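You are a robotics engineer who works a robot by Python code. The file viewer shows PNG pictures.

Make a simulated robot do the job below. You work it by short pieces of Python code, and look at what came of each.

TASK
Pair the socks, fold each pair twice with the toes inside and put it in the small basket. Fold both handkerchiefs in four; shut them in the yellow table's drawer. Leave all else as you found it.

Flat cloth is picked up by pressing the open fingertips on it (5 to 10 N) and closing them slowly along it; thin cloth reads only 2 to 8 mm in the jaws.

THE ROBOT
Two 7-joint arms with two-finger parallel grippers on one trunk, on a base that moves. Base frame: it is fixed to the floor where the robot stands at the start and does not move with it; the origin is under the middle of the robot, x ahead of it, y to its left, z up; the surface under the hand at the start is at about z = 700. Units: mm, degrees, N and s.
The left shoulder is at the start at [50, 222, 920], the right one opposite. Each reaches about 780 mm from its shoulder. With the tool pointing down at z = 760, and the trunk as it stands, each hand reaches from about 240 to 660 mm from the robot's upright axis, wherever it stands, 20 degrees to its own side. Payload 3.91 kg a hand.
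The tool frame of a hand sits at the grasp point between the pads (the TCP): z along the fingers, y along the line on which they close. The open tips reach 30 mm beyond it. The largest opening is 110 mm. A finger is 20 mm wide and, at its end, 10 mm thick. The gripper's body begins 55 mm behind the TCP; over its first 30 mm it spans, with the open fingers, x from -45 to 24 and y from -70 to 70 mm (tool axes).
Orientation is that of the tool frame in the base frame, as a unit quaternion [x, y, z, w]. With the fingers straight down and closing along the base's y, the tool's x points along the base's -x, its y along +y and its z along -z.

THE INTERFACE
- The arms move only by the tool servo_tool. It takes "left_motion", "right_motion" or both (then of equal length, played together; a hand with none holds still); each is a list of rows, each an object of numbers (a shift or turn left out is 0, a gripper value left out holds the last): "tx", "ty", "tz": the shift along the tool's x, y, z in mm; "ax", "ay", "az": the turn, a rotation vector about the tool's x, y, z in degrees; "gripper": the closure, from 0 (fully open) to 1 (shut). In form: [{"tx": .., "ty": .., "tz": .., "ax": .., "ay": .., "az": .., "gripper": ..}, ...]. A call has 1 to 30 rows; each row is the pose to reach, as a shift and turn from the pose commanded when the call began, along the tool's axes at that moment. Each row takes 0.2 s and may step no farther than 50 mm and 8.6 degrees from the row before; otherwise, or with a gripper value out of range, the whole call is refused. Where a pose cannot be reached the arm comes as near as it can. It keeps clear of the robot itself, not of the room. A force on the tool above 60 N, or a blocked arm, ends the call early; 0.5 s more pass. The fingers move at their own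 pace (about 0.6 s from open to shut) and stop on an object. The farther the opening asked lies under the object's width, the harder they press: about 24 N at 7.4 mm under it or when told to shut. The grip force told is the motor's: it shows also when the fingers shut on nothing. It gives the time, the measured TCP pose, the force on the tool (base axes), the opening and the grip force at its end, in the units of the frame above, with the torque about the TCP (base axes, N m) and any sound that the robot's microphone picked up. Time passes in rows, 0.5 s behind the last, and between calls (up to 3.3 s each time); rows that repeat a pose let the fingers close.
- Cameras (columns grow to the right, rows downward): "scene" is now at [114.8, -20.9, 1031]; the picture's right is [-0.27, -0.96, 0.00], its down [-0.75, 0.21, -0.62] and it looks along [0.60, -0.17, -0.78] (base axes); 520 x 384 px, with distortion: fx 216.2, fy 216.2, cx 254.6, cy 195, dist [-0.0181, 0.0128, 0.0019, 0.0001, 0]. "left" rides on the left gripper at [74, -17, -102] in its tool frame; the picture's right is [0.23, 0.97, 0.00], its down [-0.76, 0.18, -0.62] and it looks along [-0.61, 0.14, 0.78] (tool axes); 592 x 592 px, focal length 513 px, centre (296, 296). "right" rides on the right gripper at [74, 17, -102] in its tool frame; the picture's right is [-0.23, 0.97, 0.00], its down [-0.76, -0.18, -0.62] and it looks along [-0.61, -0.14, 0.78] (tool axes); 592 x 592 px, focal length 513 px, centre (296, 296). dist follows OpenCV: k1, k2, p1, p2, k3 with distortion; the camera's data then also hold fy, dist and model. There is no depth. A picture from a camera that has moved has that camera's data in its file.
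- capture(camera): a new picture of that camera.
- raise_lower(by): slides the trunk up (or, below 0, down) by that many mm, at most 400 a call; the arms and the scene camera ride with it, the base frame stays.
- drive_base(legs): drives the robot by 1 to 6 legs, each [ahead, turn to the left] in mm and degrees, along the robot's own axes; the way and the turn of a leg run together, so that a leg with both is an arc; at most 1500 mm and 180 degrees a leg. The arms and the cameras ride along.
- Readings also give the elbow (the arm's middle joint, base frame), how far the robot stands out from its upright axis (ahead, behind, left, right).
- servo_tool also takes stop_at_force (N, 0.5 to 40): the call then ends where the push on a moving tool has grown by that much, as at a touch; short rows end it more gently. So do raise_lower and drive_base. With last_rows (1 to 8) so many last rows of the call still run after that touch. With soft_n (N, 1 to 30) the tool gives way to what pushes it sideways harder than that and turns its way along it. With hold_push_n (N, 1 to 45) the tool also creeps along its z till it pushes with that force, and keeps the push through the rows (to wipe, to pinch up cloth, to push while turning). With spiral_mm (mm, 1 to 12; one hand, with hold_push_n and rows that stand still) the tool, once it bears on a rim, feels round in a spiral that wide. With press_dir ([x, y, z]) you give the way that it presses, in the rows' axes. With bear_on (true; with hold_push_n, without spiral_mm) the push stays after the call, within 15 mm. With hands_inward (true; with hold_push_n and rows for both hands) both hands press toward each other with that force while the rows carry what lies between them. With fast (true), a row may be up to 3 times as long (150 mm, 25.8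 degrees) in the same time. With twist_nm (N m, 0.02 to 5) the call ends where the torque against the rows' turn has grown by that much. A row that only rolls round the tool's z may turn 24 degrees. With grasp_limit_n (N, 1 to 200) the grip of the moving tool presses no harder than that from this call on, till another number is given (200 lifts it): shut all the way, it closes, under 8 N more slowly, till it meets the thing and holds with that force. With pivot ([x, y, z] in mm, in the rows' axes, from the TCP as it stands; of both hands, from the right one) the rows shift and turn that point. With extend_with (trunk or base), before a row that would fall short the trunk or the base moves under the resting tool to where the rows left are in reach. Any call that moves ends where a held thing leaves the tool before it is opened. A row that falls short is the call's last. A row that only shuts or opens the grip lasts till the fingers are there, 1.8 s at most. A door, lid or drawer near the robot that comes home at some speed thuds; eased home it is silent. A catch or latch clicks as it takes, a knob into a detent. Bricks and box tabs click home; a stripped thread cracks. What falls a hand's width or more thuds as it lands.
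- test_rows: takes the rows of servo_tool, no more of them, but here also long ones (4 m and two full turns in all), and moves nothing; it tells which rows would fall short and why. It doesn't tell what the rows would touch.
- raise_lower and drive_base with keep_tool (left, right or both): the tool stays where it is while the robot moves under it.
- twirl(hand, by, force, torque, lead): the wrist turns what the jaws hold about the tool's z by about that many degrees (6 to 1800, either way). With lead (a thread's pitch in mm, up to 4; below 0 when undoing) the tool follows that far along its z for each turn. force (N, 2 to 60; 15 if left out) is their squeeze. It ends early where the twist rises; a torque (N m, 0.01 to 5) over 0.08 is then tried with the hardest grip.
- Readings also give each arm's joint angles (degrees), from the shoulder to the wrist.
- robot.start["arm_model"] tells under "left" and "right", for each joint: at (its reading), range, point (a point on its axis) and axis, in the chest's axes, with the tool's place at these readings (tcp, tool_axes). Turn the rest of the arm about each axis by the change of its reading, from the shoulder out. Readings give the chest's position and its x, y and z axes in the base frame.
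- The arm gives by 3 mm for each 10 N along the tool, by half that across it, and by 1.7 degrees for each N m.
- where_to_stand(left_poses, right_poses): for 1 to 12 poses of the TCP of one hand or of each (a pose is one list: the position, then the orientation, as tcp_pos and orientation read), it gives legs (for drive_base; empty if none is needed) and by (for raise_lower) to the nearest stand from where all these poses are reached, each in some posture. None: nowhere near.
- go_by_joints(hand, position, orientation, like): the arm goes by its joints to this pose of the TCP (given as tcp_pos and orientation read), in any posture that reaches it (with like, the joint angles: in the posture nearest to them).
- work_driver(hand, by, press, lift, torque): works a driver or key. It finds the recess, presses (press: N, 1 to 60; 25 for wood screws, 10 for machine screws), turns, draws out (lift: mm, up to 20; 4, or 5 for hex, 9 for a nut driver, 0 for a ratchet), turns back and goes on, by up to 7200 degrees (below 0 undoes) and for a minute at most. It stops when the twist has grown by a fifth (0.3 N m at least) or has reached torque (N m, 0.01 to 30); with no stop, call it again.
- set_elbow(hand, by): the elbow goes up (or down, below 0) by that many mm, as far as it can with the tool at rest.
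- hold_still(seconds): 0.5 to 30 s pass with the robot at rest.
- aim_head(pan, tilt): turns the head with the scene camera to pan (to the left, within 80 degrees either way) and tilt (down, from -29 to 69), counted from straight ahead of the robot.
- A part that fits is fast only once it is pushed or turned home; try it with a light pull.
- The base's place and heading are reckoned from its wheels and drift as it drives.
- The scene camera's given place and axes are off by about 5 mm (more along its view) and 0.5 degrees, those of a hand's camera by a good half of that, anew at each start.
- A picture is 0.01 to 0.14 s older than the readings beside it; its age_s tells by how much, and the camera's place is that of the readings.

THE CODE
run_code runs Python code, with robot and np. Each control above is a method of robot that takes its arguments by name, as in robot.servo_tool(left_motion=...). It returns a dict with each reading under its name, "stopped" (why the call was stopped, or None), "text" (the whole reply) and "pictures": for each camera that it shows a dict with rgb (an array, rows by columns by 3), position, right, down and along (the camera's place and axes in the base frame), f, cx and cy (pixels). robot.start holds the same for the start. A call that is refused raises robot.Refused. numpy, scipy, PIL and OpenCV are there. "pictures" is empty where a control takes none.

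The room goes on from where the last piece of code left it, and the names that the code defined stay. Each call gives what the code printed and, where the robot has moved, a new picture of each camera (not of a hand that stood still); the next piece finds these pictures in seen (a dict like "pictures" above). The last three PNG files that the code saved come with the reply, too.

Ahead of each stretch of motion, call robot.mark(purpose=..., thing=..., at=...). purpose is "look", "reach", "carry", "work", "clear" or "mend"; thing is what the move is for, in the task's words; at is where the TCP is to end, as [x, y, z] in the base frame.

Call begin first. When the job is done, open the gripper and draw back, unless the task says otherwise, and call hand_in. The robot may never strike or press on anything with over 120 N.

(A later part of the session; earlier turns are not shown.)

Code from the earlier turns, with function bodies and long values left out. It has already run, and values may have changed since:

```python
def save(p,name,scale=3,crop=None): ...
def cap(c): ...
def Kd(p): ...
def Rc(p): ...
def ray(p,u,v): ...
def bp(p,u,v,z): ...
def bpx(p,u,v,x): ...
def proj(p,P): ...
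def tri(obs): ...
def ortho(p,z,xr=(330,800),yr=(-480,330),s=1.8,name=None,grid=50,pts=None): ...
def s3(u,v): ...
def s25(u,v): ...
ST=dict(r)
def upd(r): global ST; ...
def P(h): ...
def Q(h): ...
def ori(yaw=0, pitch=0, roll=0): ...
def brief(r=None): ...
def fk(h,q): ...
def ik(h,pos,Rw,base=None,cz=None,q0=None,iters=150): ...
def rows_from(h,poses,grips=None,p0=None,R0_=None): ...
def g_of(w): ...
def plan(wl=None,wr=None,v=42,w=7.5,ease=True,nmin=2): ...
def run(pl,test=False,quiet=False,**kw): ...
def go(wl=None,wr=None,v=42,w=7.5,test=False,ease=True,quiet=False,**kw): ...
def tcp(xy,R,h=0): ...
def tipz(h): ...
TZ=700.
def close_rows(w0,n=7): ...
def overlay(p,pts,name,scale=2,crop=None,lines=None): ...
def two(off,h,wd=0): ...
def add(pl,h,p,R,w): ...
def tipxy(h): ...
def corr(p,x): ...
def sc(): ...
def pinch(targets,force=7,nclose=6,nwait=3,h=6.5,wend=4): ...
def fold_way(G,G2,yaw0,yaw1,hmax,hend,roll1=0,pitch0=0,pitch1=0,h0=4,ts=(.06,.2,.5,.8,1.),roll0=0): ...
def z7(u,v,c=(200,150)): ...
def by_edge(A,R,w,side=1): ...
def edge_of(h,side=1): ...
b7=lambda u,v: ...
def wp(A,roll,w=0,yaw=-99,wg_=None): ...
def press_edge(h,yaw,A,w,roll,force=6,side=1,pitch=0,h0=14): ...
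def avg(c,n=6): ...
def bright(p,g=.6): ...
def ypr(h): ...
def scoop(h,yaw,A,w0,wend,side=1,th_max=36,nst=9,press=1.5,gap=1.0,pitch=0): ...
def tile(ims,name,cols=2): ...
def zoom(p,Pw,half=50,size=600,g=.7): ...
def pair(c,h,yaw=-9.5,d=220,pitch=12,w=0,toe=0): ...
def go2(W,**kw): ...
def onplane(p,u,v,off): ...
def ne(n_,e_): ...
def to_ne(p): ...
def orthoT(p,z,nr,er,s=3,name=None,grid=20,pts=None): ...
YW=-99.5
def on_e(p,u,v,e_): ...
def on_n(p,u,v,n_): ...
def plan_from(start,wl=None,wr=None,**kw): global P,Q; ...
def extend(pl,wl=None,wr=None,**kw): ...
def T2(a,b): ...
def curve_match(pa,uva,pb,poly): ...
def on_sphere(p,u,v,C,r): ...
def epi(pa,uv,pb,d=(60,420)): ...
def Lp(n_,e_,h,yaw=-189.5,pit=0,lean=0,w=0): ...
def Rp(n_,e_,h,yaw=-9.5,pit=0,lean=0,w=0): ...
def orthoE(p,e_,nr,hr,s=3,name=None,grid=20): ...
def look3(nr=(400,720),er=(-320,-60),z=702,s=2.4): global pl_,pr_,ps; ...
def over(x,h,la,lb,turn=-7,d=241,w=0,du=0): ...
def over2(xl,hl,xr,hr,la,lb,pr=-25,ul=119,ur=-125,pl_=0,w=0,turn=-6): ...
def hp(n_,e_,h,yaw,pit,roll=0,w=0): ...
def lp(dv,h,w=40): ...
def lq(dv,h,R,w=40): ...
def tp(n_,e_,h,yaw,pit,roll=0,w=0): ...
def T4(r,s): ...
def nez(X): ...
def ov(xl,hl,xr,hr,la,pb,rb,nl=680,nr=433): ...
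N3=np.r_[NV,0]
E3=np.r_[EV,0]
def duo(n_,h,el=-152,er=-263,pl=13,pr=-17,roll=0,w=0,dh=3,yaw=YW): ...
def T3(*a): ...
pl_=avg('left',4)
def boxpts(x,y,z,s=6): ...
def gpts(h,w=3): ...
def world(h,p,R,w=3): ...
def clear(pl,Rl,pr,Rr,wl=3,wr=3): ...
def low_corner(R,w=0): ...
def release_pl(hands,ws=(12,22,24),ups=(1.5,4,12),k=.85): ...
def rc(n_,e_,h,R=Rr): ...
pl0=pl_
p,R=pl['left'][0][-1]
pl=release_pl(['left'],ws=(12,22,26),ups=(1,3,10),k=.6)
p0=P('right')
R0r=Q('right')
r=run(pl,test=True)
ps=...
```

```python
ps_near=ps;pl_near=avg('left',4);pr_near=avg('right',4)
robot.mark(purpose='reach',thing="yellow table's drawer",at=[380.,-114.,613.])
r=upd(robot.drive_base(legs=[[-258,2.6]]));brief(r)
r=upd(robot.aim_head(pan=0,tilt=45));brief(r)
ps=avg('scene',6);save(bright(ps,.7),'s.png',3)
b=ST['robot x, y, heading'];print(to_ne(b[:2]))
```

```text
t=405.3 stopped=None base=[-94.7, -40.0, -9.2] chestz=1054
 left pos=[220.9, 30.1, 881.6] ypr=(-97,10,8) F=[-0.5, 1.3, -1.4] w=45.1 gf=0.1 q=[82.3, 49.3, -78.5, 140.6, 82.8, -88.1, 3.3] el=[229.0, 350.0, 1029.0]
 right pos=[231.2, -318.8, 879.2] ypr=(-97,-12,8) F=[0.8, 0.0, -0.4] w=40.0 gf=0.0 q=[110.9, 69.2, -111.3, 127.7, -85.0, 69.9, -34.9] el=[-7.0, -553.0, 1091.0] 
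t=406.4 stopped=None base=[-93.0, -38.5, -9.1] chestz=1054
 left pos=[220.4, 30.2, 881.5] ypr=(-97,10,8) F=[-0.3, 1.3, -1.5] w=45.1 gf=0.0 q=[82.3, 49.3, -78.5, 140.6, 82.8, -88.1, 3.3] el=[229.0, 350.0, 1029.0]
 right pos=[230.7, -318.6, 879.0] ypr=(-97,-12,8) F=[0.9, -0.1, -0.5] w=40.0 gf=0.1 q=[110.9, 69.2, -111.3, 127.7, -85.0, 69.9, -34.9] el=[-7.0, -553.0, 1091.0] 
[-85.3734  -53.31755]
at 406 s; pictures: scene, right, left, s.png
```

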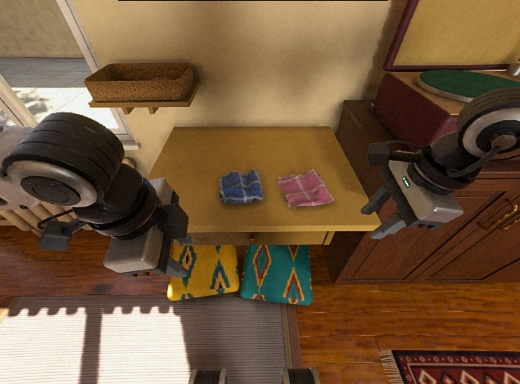

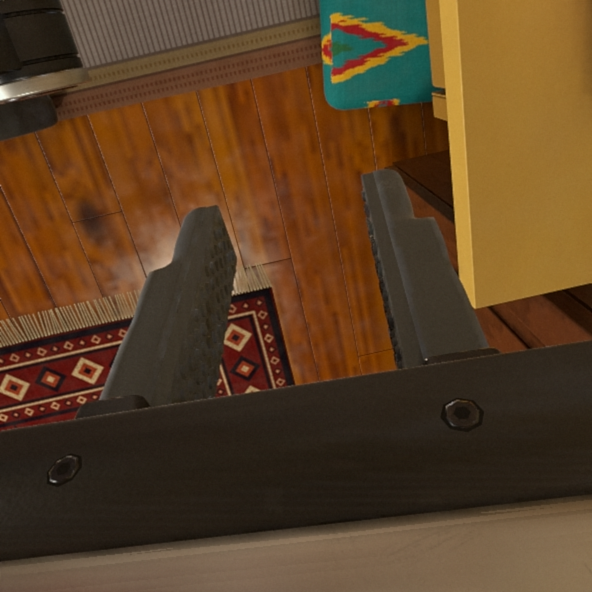

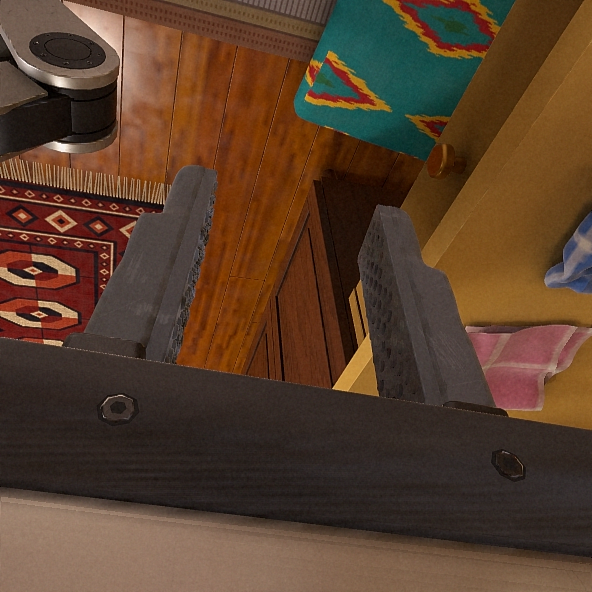

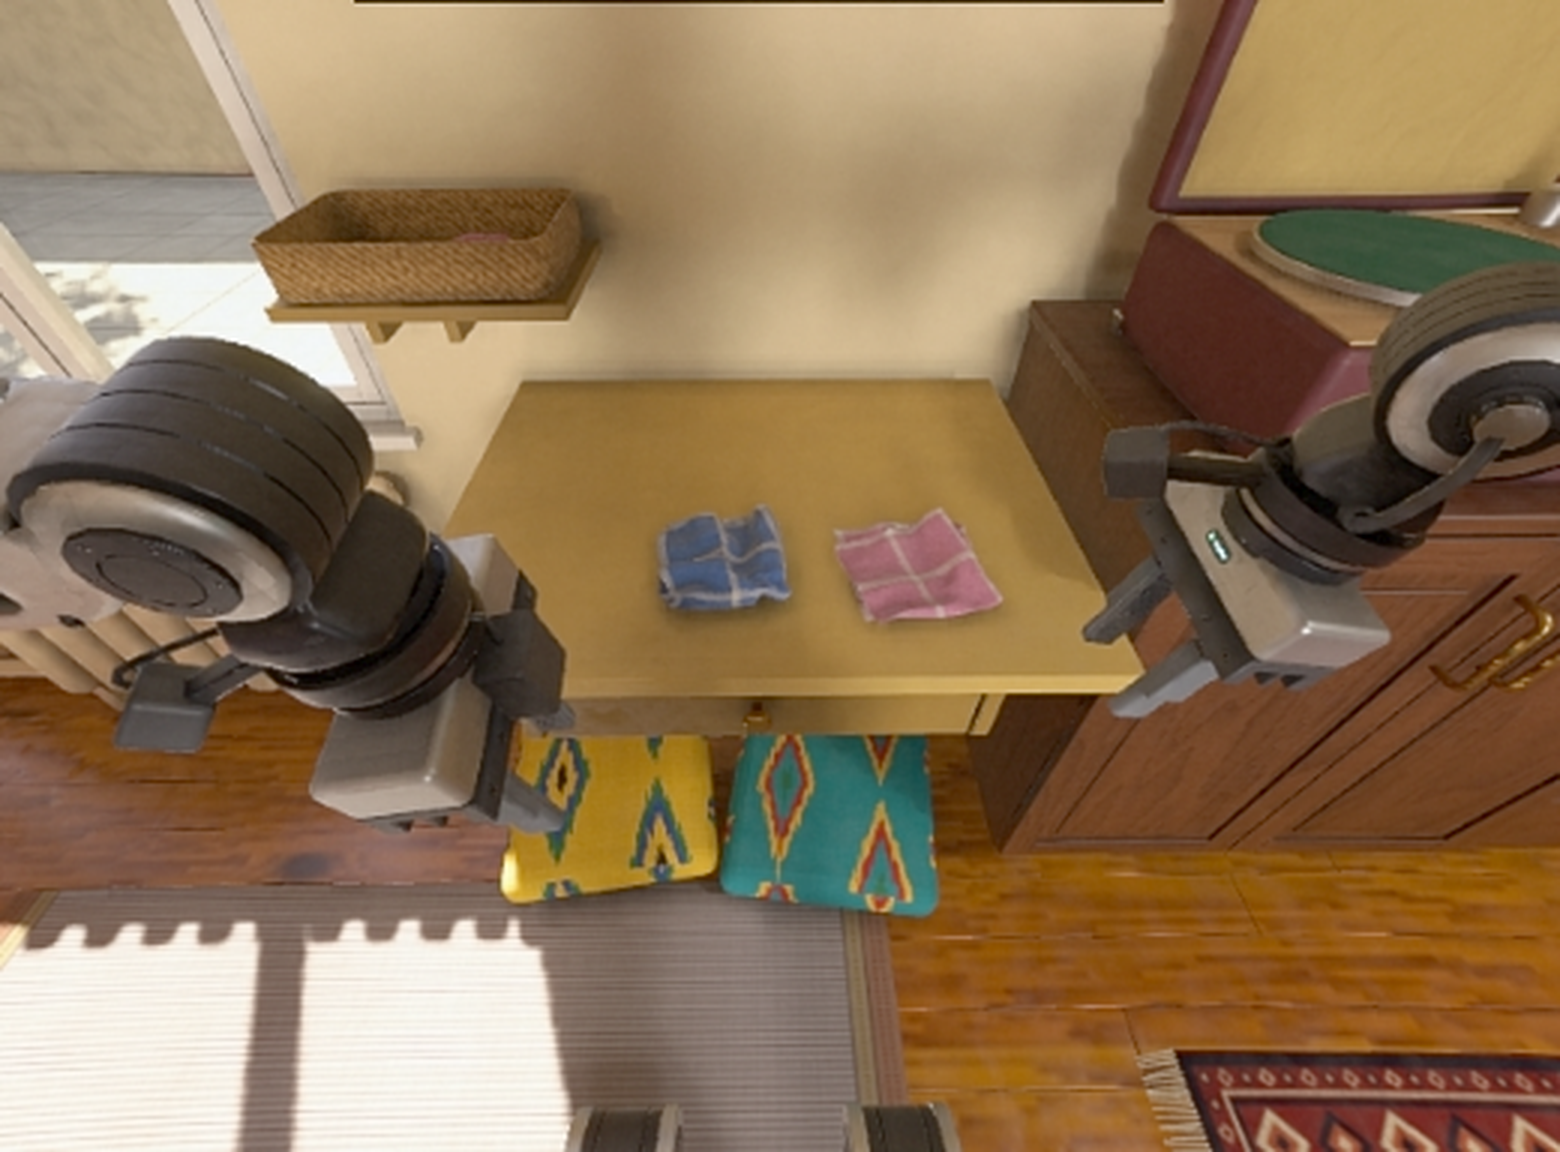

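```python
pl_=avg('left',6);pr_=avg('right',4)
save(bright(pl_,.6),'a.png',8,(400,100,520,230))
save(bright(ps,.6),'b.png',16,(225,215,285,255))
save(bright(pr_,.7),'c.png',5,(380,0,560,330))
X,res=tri([(pl_,438,161),(ps,252,241)]);print('knob',nez(X),X,res)
X,res=tri([(pr_,476,308),(ps,381.5,224.5)]);print('table corner',nez(X),res)
print([nez(bp(pr_,u,v,700)) for u,v in[(476,308),(457,0),(592,283)]])
print([nez(bp(ps,u,v,700)) for u,v in[(190,226),(300,225.5),(381.5,224.5),(174,127),(330,127)]])
print(ST['text'])
```

```text
knob [401. -51. -91.] [ 387.44321019 -116.29081908  609.29228849] [array([-0.5, -0.3]), array([ 0. , -0.2])]
table corner [ 393. -402.    3.] [array([ 0.2, -1.8]), array([0.5, 0. ])]
[array([ 394., -405.,    0.]), array([ 393., -222.,    0.]), array([ 473., -406.,    0.])]
[array([388., 115.,   0.]), array([ 391., -180.,    0.]), array([ 395., -403.,    0.]), array([935., 303.,   0.]), array([ 940., -398.,    0.])]
time: 406.4
left_tcp_pos: [220.4, 30.2, 881.5]
left_orientation: [0.741, 0.663, -0.019, 0.107]
left_force: [-0.3, 1.3, -1.5]
left_moment: [-0.2, -0.02, -0.17]
left_gripper_width: 45.1
left_finger_force: 0.0
left_joint angles: [82.3, 49.3, -78.5, 140.6, 82.8, -88.1, 3.3]
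left_elbow: [229.0, 350.0, 1029.0]
right_tcp_pos: [230.7, -318.6, 879.0]
right_orientation: [0.746, 0.655, 0.123, -0.017]
right_force: [0.9, -0.1, -0.5]
right_moment: [0.19, 0.17, 0.18]
right_gripper_width: 40.0
right_finger_force: 0.1
right_joint angles: [110.9, 69.2, -111.3, 127.7, -85.0, 69.9, -34.9]
right_elbow: [-7.0, -553.0, 1091.0]
trunk travel left (down, up): [-296.0, 187.0]
robot x, y, heading: [-93.0, -38.5, -9.1]
stands out: [420.0, 290.0, 500.0, 560.0]
chest position: [-94.6, -38.8, 1053.5]
chest axes: [[0.9873, -0.1588, 0.0], [0.1588, 0.9873, 0.0], [0.0, 0.0, 1.0]]
head pan, tilt: [0.0, 45.0]
at 406 s; pictures: a.png, b.png, c.png
```

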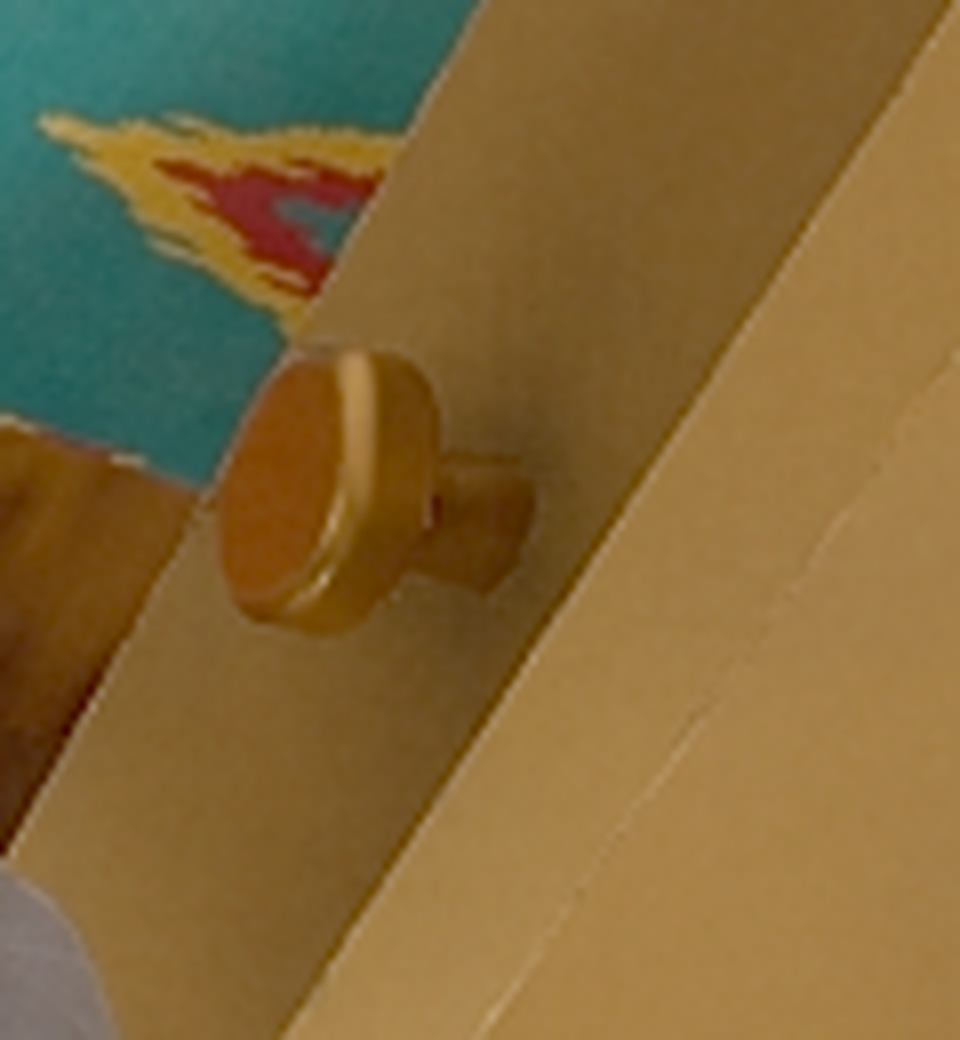

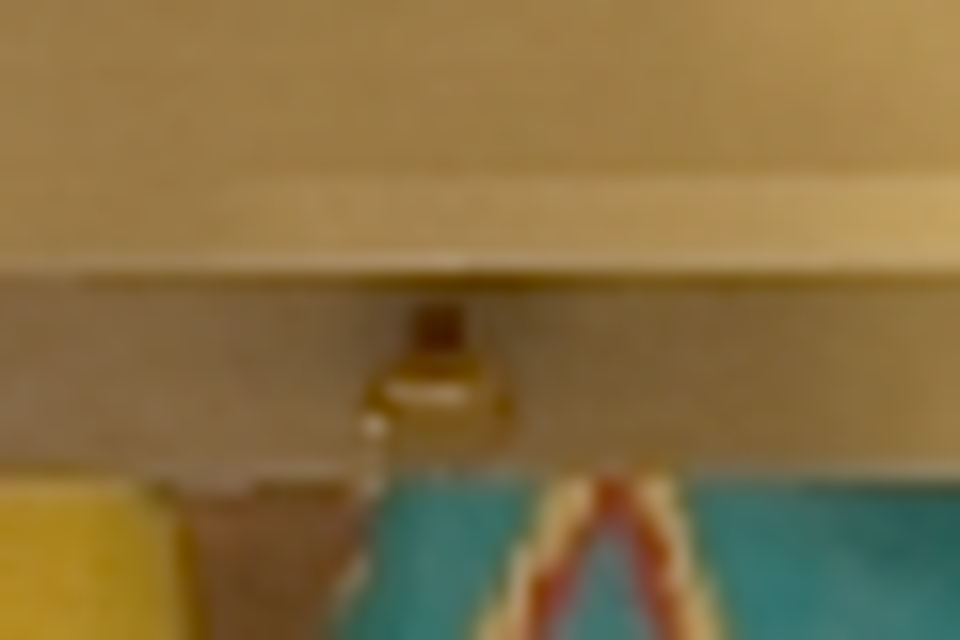

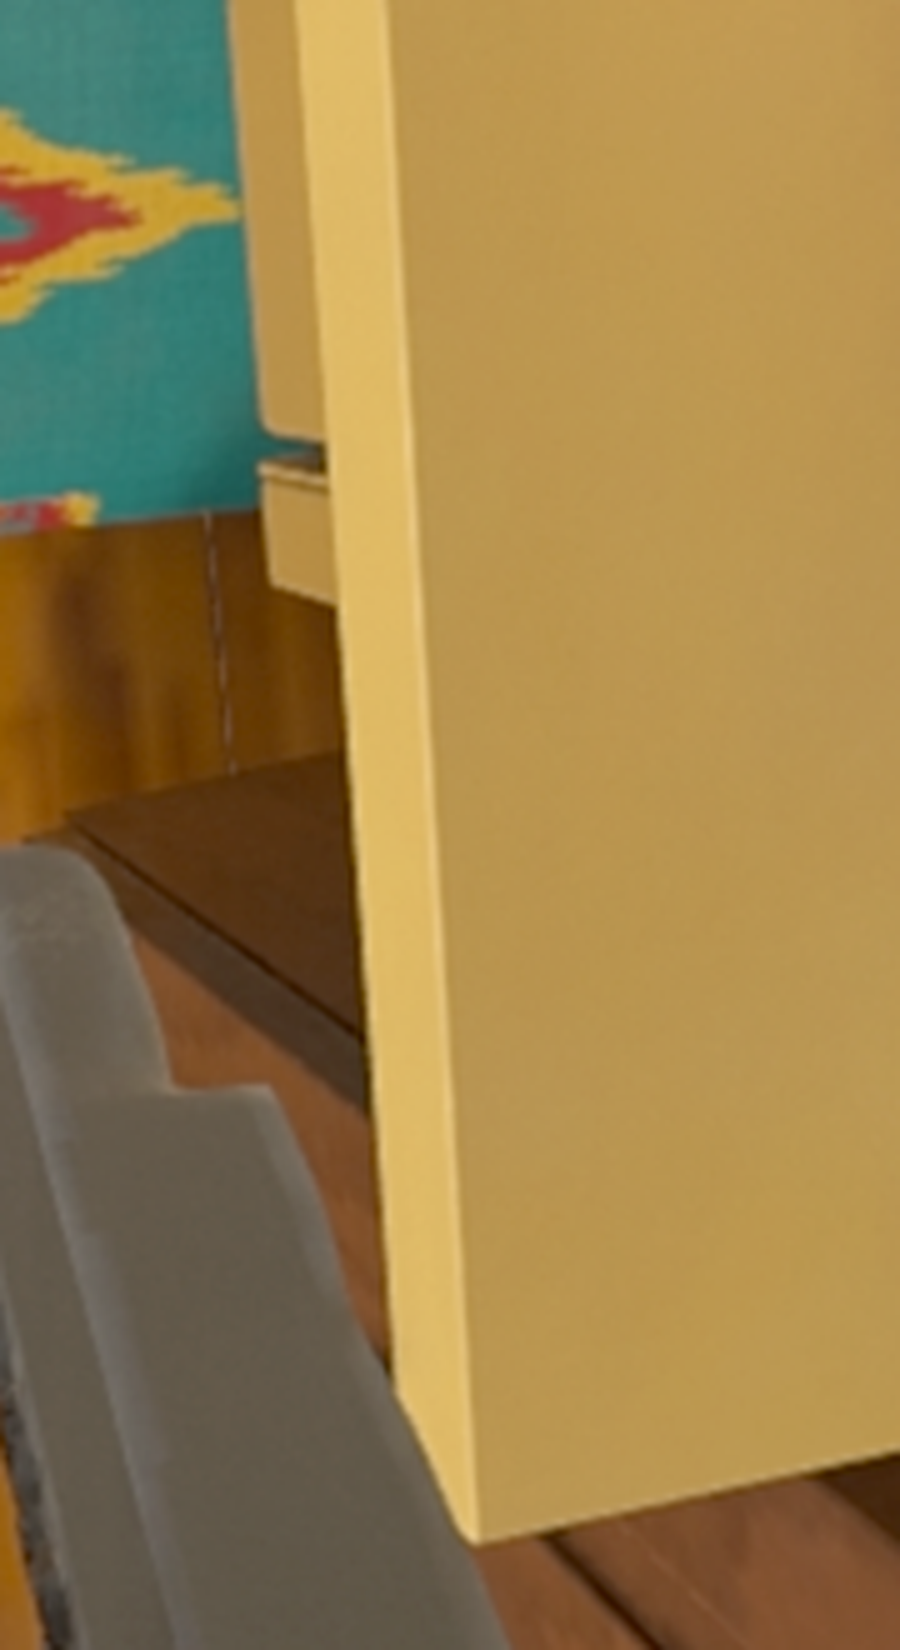

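```python
for nm,a in dict(face=[(pl_,435.3,161),(ps,252,241.7)],base=[(pl_,461,166),(ps,252.4,235)],corner=[(pr_,433,87),(ps,323.3,244.7)],side=[(pr_,434.5,117),(ps,329,244.8)]).items():
    X,res=tri(a);print(nm,nez(X),res)
def on_n(p,u,v,n_):
    w=ray(p,u,v);o=np.array(p['position'],float);return o+w*(n_-o@N3)/(w@N3)
print('table underside',nez(on_n(pr_,459,278,393)),nez(on_n(pr_,439,0,393)),nez(on_n(ps,240,232,391)))
print('knob rim',[nez(on_n(pl_,u,v,400)) for u,v in[(441,144),(432,176),(428,160),(444,160)]])
print('drawer bottom',[nez(on_n(pl_,u,v,428)) for u,v in[(400,208),(460,100),(515,0)]])
print('stem',[nez(on_n(pl_,u,v,425)) for u,v in[(463,157),(460,174)]])
```

```text
face [398. -51. -90.] [array([-0.6, -0.3]), array([ 0. , -0.2])]
base [425. -52. -93.] [array([-1. , -0.5]), array([-0. , -0.3])]
corner [ 420. -280. -139.] [array([-1.7,  2.8]), array([-0.6, -0.4])]
side [ 424. -303. -148.] [array([-0.2,  0.4]), array([-0.1, -0. ])]
table underside [ 393. -394.  -27.] [ 393. -220.  -27.] [391. -18. -31.]
knob rim [array([400., -39., -97.]), array([400., -62., -84.]), array([ 400.,  -59., -103.]), array([400., -43., -80.])]
drawer bottom [array([ 428., -149., -151.]), array([ 428.,  -23., -153.]), array([ 428.,   63., -155.])]
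stem [array([425., -45., -96.]), array([425., -56., -86.])]
at 406 s; pictures: none, as the robot has not moved
```

```python
KN=np.r_[ne(403,-51),609.5]
PD=-(N3+0.006*E3);PD/=np.linalg.norm(PD)
def kp(s,al,w=None,back=0,d=16):
    R=ori(YW-90,-(90-al),0);return (KN+PD*s-R.apply([0,0,d+back]),R,w)
print(nez(kp(0,35)[1].apply([0,0,100])+[0,0,TZ]),nez(kp(0,35)[1].apply([100,0,0])+[0,0,TZ]))
for h in('left','right'):
    q=None
    W=[kp(0,40,55,back=70),kp(0,35,55),kp(60,40),kp(120,52),kp(200,68),kp(280,80)]
    for p,R,w in W:
        a=ik(h,p,R,q0=q);q=a[0];print(h,a)
    go(**{'wl' if h=='left' else 'wr':W},test=True)
```

```text
[ 82.  -0. -57.] [57. -0. 82.]
left (array([  76.,    2., -132.,   98.,   18.,  -79.,  -49.]), 0.2, 0.0, array([273., 122., 970.]))
left (array([  70.,   -2., -135.,   79.,   12.,  -70.,  -48.]), 0.0, 0.0, array([258., 107., 937.]))
left (array([  70.,   -1., -135.,   90.,   15.,  -77.,  -47.]), 0.0, 0.0, array([260., 113., 938.]))
left (array([  71.,    1., -132.,  100.,   24.,  -77.,  -49.]), 0.0, 0.0, array([264., 121., 945.]))
left (array([  71.,    3., -128.,  109.,   36.,  -75.,  -52.]), 0.1, 0.0, array([265., 129., 943.]))
left (array([  67.,    3., -127.,  115.,   43.,  -75.,  -51.]), 0.1, 0.0, array([258., 128., 926.]))
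24 rows: every row is in reach
right (array([  76.,    1., -132.,   98., -161.,   79.,  131.]), 0.2, 0.1, array([ 205., -304.,  970.]))
right (array([  75.,   -7., -144.,   79., -161.,   68.,  140.]), 0.3, 0.2, array([ 204., -260.,  960.]))
right (array([  75.,   -7., -143.,   90., -159.,   74.,  142.]), 0.0, 0.0, array([ 206., -264.,  964.]))
right (array([  77.,   -5., -139.,  100., -151.,   73.,  140.]), 0.0, 0.0, array([ 209., -273.,  974.]))
right (array([  77.,   -3., -135.,  109., -140.,   70.,  136.]), 0.2, 0.0, array([ 209., -282.,  975.]))
right (array([  74.,   -3., -133.,  115., -134.,   69.,  137.]), 0.0, 0.0, array([ 203., -281.,  958.]))
23 rows: every row is in reach
at 406 s; pictures: scene
```

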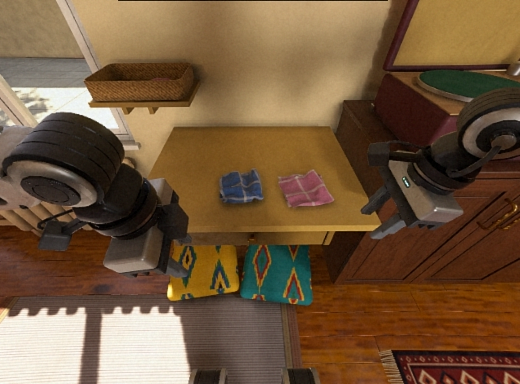

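```python
W=[tp(285,-10,20,YW-55,-28,3,50),kp(0,38,55,back=65)]
pl=plan(wl=W,v=45,w=8)
def mind_table(h,poses,w=55):
    out=[]
    for p,R in poses:
        G=world(h,p,R,w);n_=G@N3;z=G[:,2]
        dn=np.maximum(391-n_,0);dz=np.maximum(np.maximum(z-700,672-z),0)
        out.append(round(float(np.hypot(dn,dz).min())))
    return out
print(mind_table('left',pl['left'][0]),mind_table('left',[kp(0,35)[:2],kp(30,36)[:2],kp(60,40)[:2],kp(120,52)[:2]]))
r=run(pl,test=True)
if 'every row is in reach' in r['text']:
    robot.mark(purpose='reach',thing="yellow table's drawer",at=[float(x) for x in kp(0,35)[0]])
    pl1=pl_
    run(pl)
    pl_=avg('left',4);save(bright(pl_,.7),'a.png',2)
```

```text
[201, 187, 172, 157, 142, 126, 111, 96, 83, 70, 59, 48, 36, 32, 32] [31, 48, 66, 113]
15 rows: every row is in reach
t=410.0 stopped=None base=[-93.0, -38.5, -9.1] chestz=1054
 left pos=[325.9, -106.3, 659.2] ypr=(170,-52,-0) F=[-0.1, 0.7, 0.0] w=55.0 gf=0.1 q=[73.2, 2.6, -130.4, 96.2, 14.5, -80.2, -50.8] el=[268.0, 125.9, 955.0]
 right pos=[230.7, -318.6, 879.0] ypr=(-97,-12,8) F=[0.4, 0.0, -0.4] w=40.0 gf=0.0 q=[110.8, 69.2, -111.4, 127.7, -85.0, 69.8, -34.9] el=[-7.0, -553.0, 1091.0] ["left joints allow a turn about the tool's z of: [140.0, -270.0]"]
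at 410 s; pictures: scene, left, a.png
```

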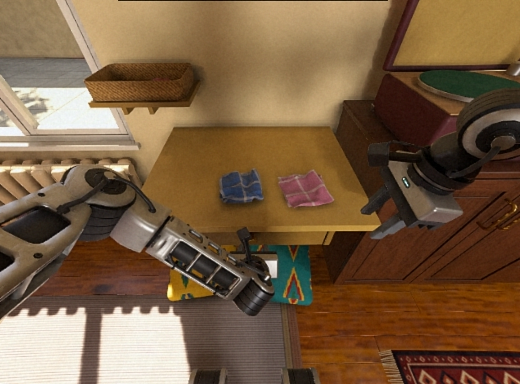

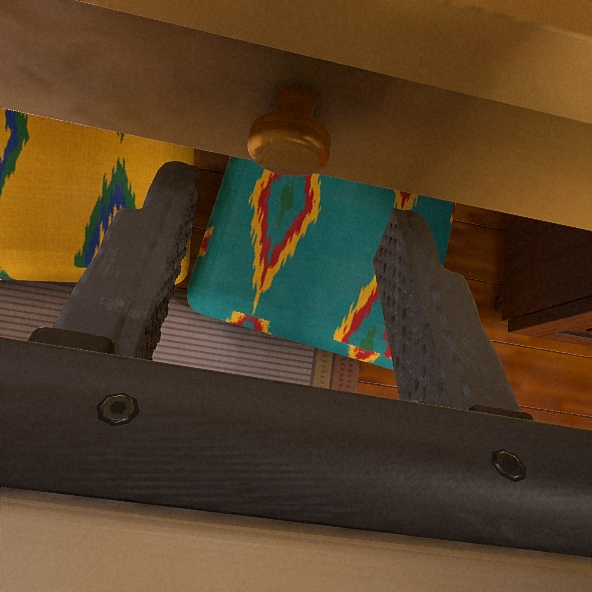

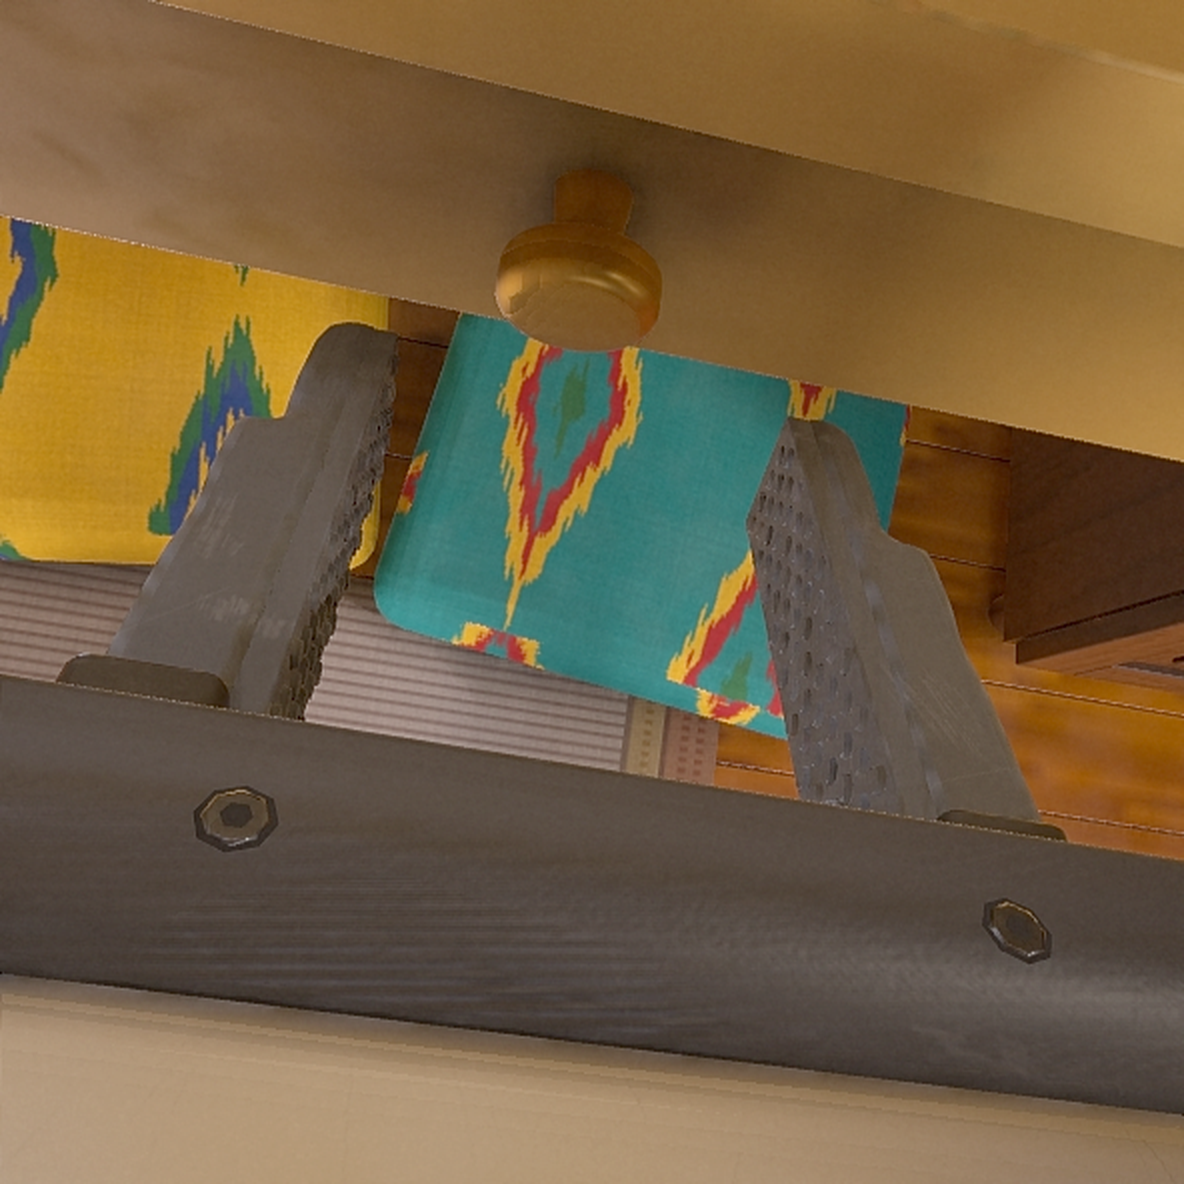

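```python
for nm,a in dict(face=[(pl1,435.3,161),(pl_,288,153)],head=[(pl1,441,161.5),(pl_,289,143.5)],base=[(pl1,460,165.5),(pl_,297,98)]).items():
    X,res=tri(a);print(nm,nez(X),X.round(1),res)
print([nez(on_n(pl_,u,v,403)) for u,v in[(248,142),(330,146)]])
# edge directions
for z,pts in[(672,[(78,0),(591,122)]),(550,[(0,108),(591,230)])]:
    print([np.round(to_ne(bp(pl_,u,v,z)[:2]),1) for u,v in pts])
print(to_ne(KN[:2]))
```

```text
face [397. -48. -85.] [ 383.4 -112.9  615.4] [array([0.9, 0.4]), array([-0.2,  2.2])]
head [402. -48. -86.] [ 388.4 -113.6  614.3] [array([0.2, 0.1]), array([-0.1,  0.5])]
base [421. -48. -86.] [ 407.2 -117.   613.8] [array([0.4, 0.3]), array([-0.3,  1.1])]
[array([403., -33., -93.]), array([403., -62., -83.])]
[array([392.8,  10.6]), array([ 394.6, -123. ])]
[array([425. ,  80.2]), array([ 428.4, -222.3])]
[403.00511407 -51.00064719]
at 410 s; pictures: none, as the robot has not moved
```

```python
KN=np.r_[ne(401.5,-48.3),612.5]
PD=-(N3+0.011*E3);PD/=np.linalg.norm(PD)
pl=plan(wl=[kp(0,36,50,back=25),kp(0,35,48)],v=20)
p,R=pl['left'][0][-1]
add(pl,'left',p,R,36);add(pl,'left',p,R,0)
robot.mark(purpose='reach',thing="yellow table's drawer",at=[float(x) for x in p])
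run(pl)
print(ST['left_moment'])
```

```text
t=412.2 stopped=None base=[-93.0, -38.5, -9.1] chestz=1054
 left pos=[375.3, -112.3, 622.0] ypr=(170,-55,0) F=[-0.5, -0.3, -1.9] w=29.4 gf=24.0 q=[63.8, 4.5, -124.7, 80.1, 4.6, -70.8, -57.0] el=[250.0, 138.0, 913.0]
 right pos=[230.7, -318.7, 879.0] ypr=(-97,-12,8) F=[1.4, -0.8, -0.7] w=40.0 gf=0.0 q=[110.8, 69.2, -111.4, 127.7, -85.1, 69.8, -34.9] el=[-7.0, -553.0, 1091.0] ["left joints allow a turn about the tool's z of: [130.0, -250.0]"]
[-0.43, -0.16, -0.42]
at 412 s; pictures: scene, left
```

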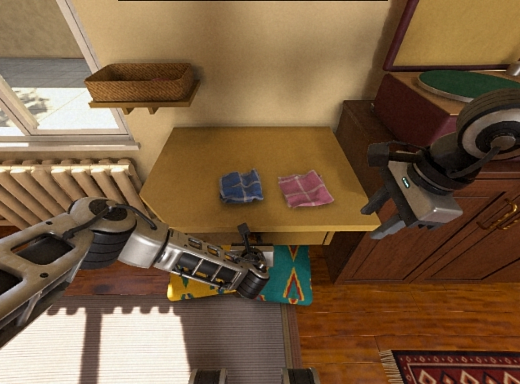

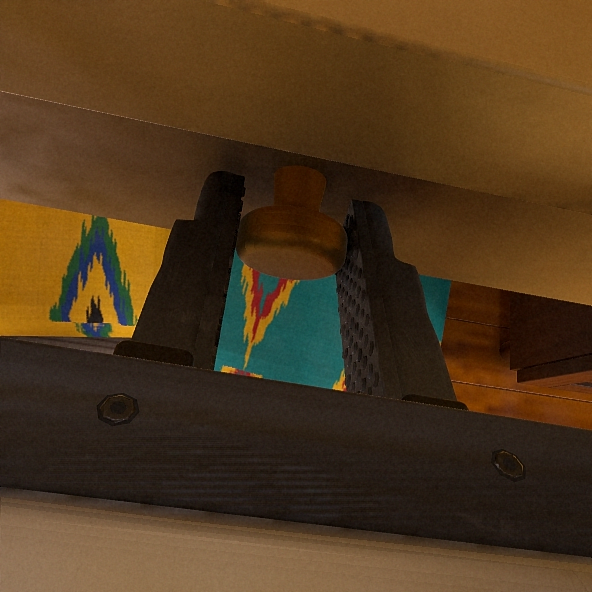

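```python
ss=[2,7,16,30,48,68,88,108,128,146,160,168,170]
def al_of(s): return float(np.interp(s,[0,30,100,200,280],[35,35,47,66,80]))
poses=[kp(s,al_of(s))[:2] for s in ss]
robot.mark(purpose='work',thing="yellow table's drawer",at=[float(x) for x in kp(280,80)[0]])
r=upd(robot.servo_tool(left_motion=rows_from('left',poses)));brief(r);print(ST['left_moment'])
print(nez(P('left')+Q('left').apply([0,0,16])))
```

```text
t=415.1 stopped=None base=[-93.0, -38.5, -9.1] chestz=1053
 left pos=[218.0, -87.4, 627.3] ypr=(171,-31,-0) F=[10.6, -3.4, 1.9] w=29.6 gf=23.9 q=[61.8, 8.9, -120.3, 106.5, 22.2, -83.3, -60.1] el=[248.0, 161.0, 904.0]
 right pos=[230.9, -318.7, 878.9] ypr=(-97,-12,8) F=[1.3, -0.8, -0.8] w=40.0 gf=0.2 q=[110.9, 69.2, -111.3, 127.7, -84.9, 69.9, -34.9] el=[-7.0, -553.0, 1091.0] ["left joints allow a turn about the tool's z of: [140.0, -200.0]"]
[-0.13, -0.06, -0.23]
[238. -50. -86.]
at 415 s; pictures: scene, left
```

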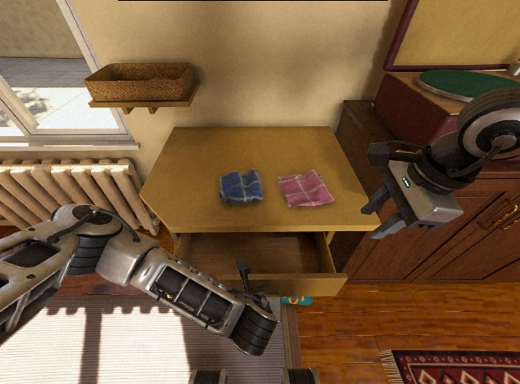

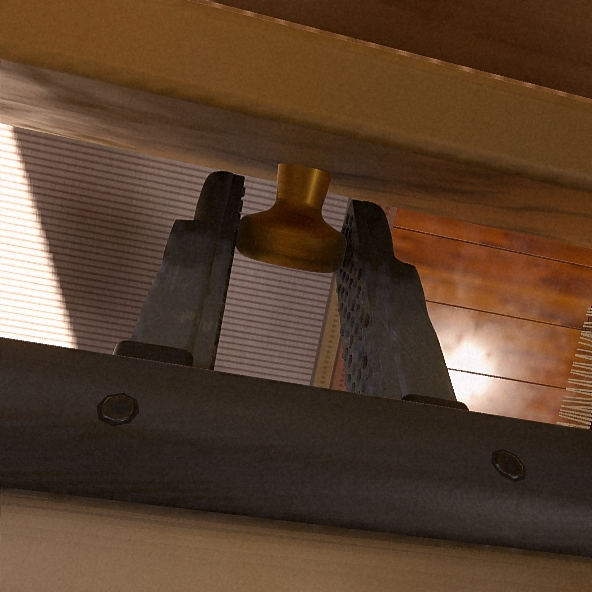

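```python
ss=np.linspace(172,278,12)
poses=[kp(s,al_of(s+6))[:2] for s in ss]
r=robot.test_rows(left_motion=rows_from('left',poses));print(r['text'])
r=upd(robot.servo_tool(left_motion=rows_from('left',poses),stop_at_force=12));brief(r);print(ST['left_moment'])
print(nez(P('left')+Q('left').apply([0,0,16])))
```

```text
every row is in reach
t=419.9 stopped=None base=[-93.0, -38.5, -9.1] chestz=1053
 left pos=[110.3, -70.2, 630.0] ypr=(170,-10,-0) F=[9.2, -0.2, 1.8] w=29.6 gf=24.1 q=[57.1, 10.0, -116.8, 115.5, 37.3, -83.8, -61.3] el=[236.0, 167.0, 885.0]
 right pos=[230.9, -318.7, 879.0] ypr=(-97,-12,8) F=[1.2, -0.7, -0.7] w=40.0 gf=0.0 q=[110.9, 69.2, -111.3, 127.7, -84.9, 69.9, -34.9] el=[-7.0, -553.0, 1091.0] ["left joints allow a turn about the tool's z of: [140.0, -120.0]"]
[-0.16, -0.11, -0.03]
[123. -51. -86.]
at 420 s; pictures: scene, left
```

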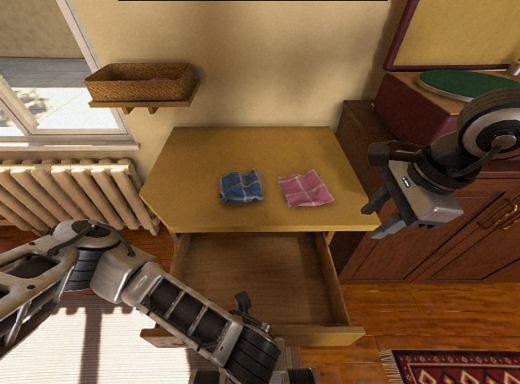

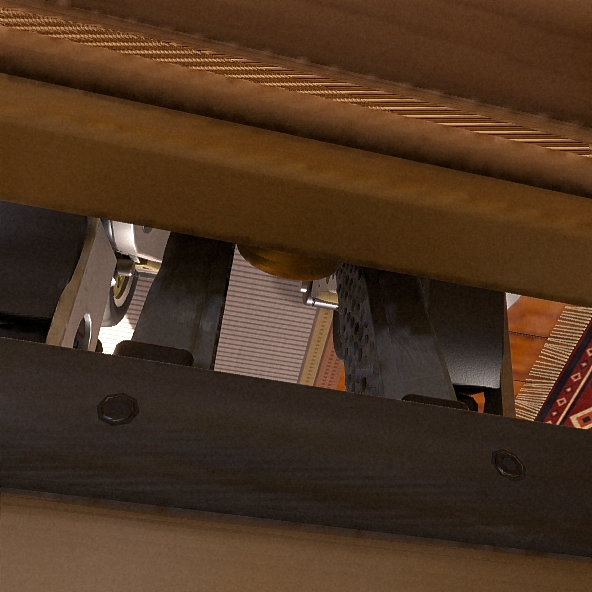

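```python
ps=avg('scene',8);pl_=avg('left',3);pr_=avg('right',4)
save(bright(ps,.6),'s.png',6,(130,215,380,365))
save(bright(pr_,.7),'b.png',2)
```

```text
at 420 s; pictures: s.png, b.png
```

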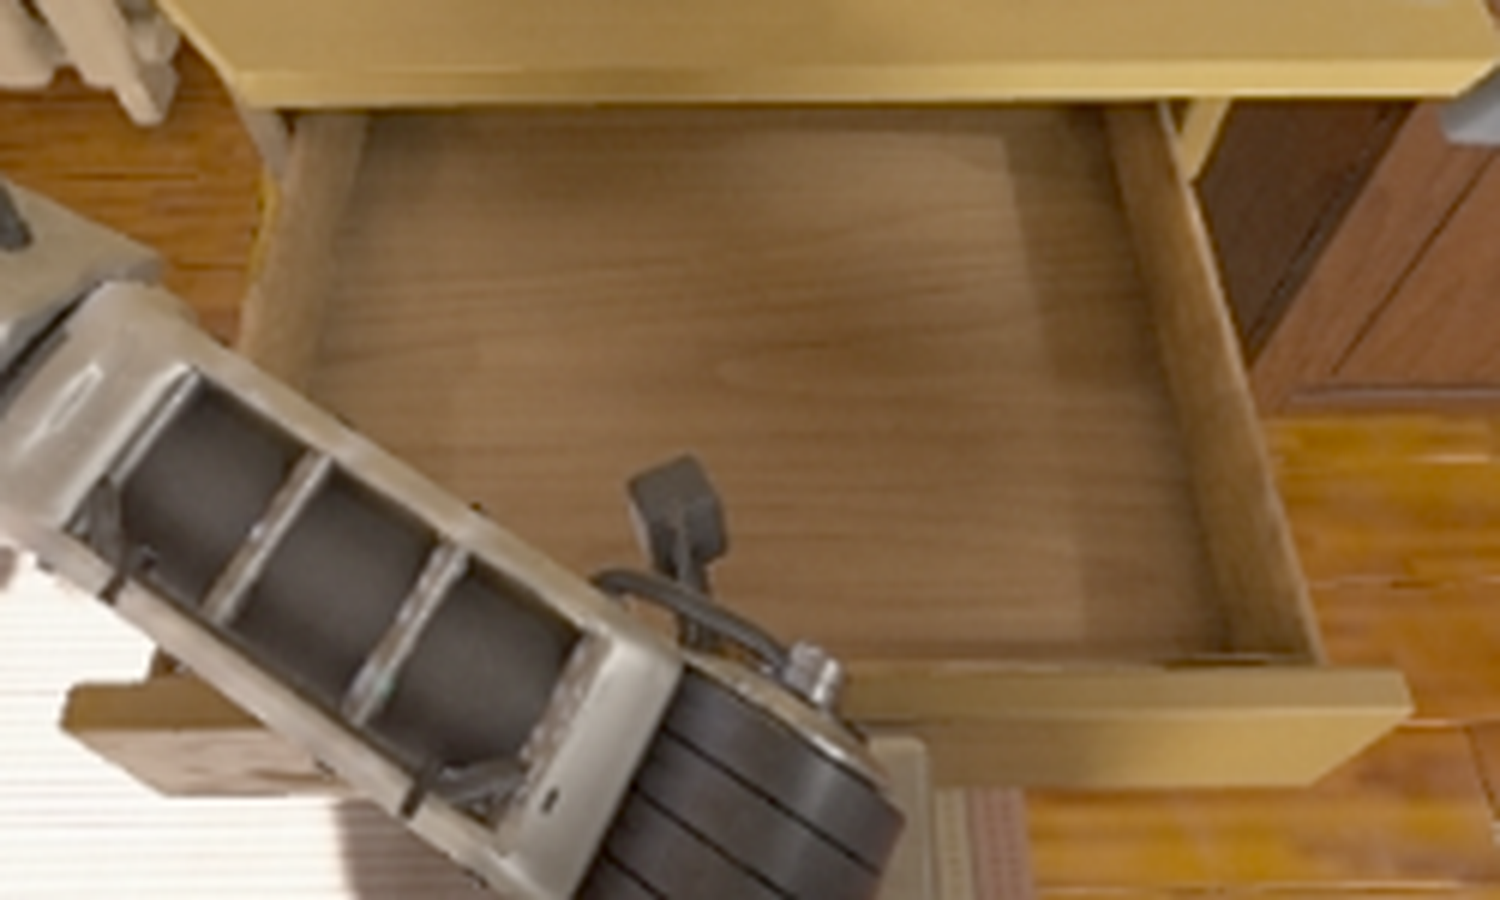

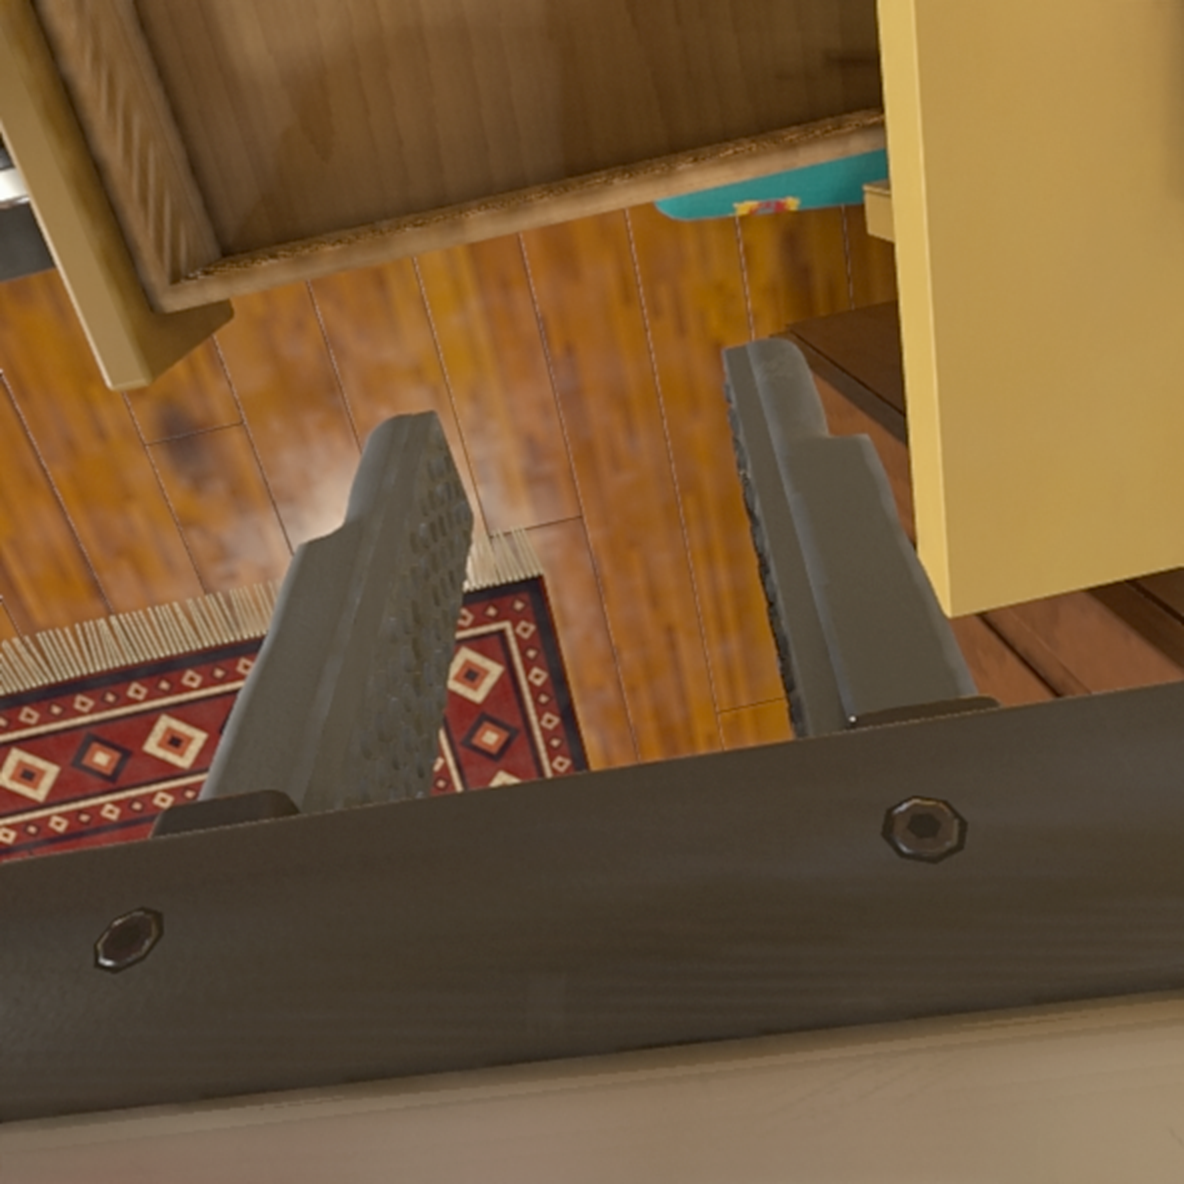

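```python
S=lambda u,v:(ps,130+u/6,215+v/6)
for nm,a in dict(panel_out=[(pr_,55,194),S(1413,708)],panel_in=[(pr_,75,192),S(1400,672)],floor=[(pr_,111,128),S(1228,655)],walltop=[(pr_,87,142),S(1305,655)],wall_out=[(pr_,82,156),S(1322,668)],panel_bot=[(pr_,116,152),S(1305,780)]).items():
    X,res=tri(a);print(nm,nez(X),res)
for z in(560,570,580):
    print(z,[np.round(to_ne(bp(ps,*S(u,v)[1:],z)[:2])) for u,v in[(1100,105),(1228,655),(372,112),(312,385)]])
for z in(645,655,665):
    print(z,[np.round(to_ne(bp(ps,*S(u,v)[1:],z)[:2])) for u,v in[(1160,103),(1305,655),(298,115),(245,340),(62,722),(1413,708)]])
```

```text
panel_out [ 147. -277.  -26.] [array([-0.2,  1.8]), array([-0.6, -0.2])]
panel_in [ 158. -279.  -29.] [array([-0.1,  0.9]), array([-0.3, -0.1])]
floor [ 178. -248.  -94.] [array([ 1. , -5.8]), array([1.8, 0.8])]
walltop [ 169. -255.  -50.] [array([-0.5,  2.9]), array([-0.9, -0.4])]
wall_out [ 164. -261.  -49.] [array([-0. ,  0.3]), array([-0.1, -0. ])]
panel_bot [ 153. -279. -157.] [array([-1.4,  6.4]), array([-2.4, -1.2])]
560 [array([ 466., -258.]), array([ 191., -259.]), array([461., 152.]), array([304., 149.])]
570 [array([ 459., -255.]), array([ 188., -256.]), array([454., 149.]), array([300., 146.])]
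580 [array([ 452., -252.]), array([ 186., -253.]), array([447., 145.]), array([296., 143.])]
645 [array([ 408., -260.]), array([ 170., -259.]), array([400., 159.]), array([287., 153.]), array([149., 179.]), array([ 153., -292.])]
655 [array([ 401., -256.]), array([ 167., -255.]), array([393., 154.]), array([282., 149.]), array([147., 175.]), array([ 151., -287.])]
665 [array([ 394., -252.]), array([ 165., -251.]), array([386., 150.]), array([277., 145.]), array([145., 170.]), array([ 149., -283.])]
at 420 s; pictures: none, as the robot has not moved
```

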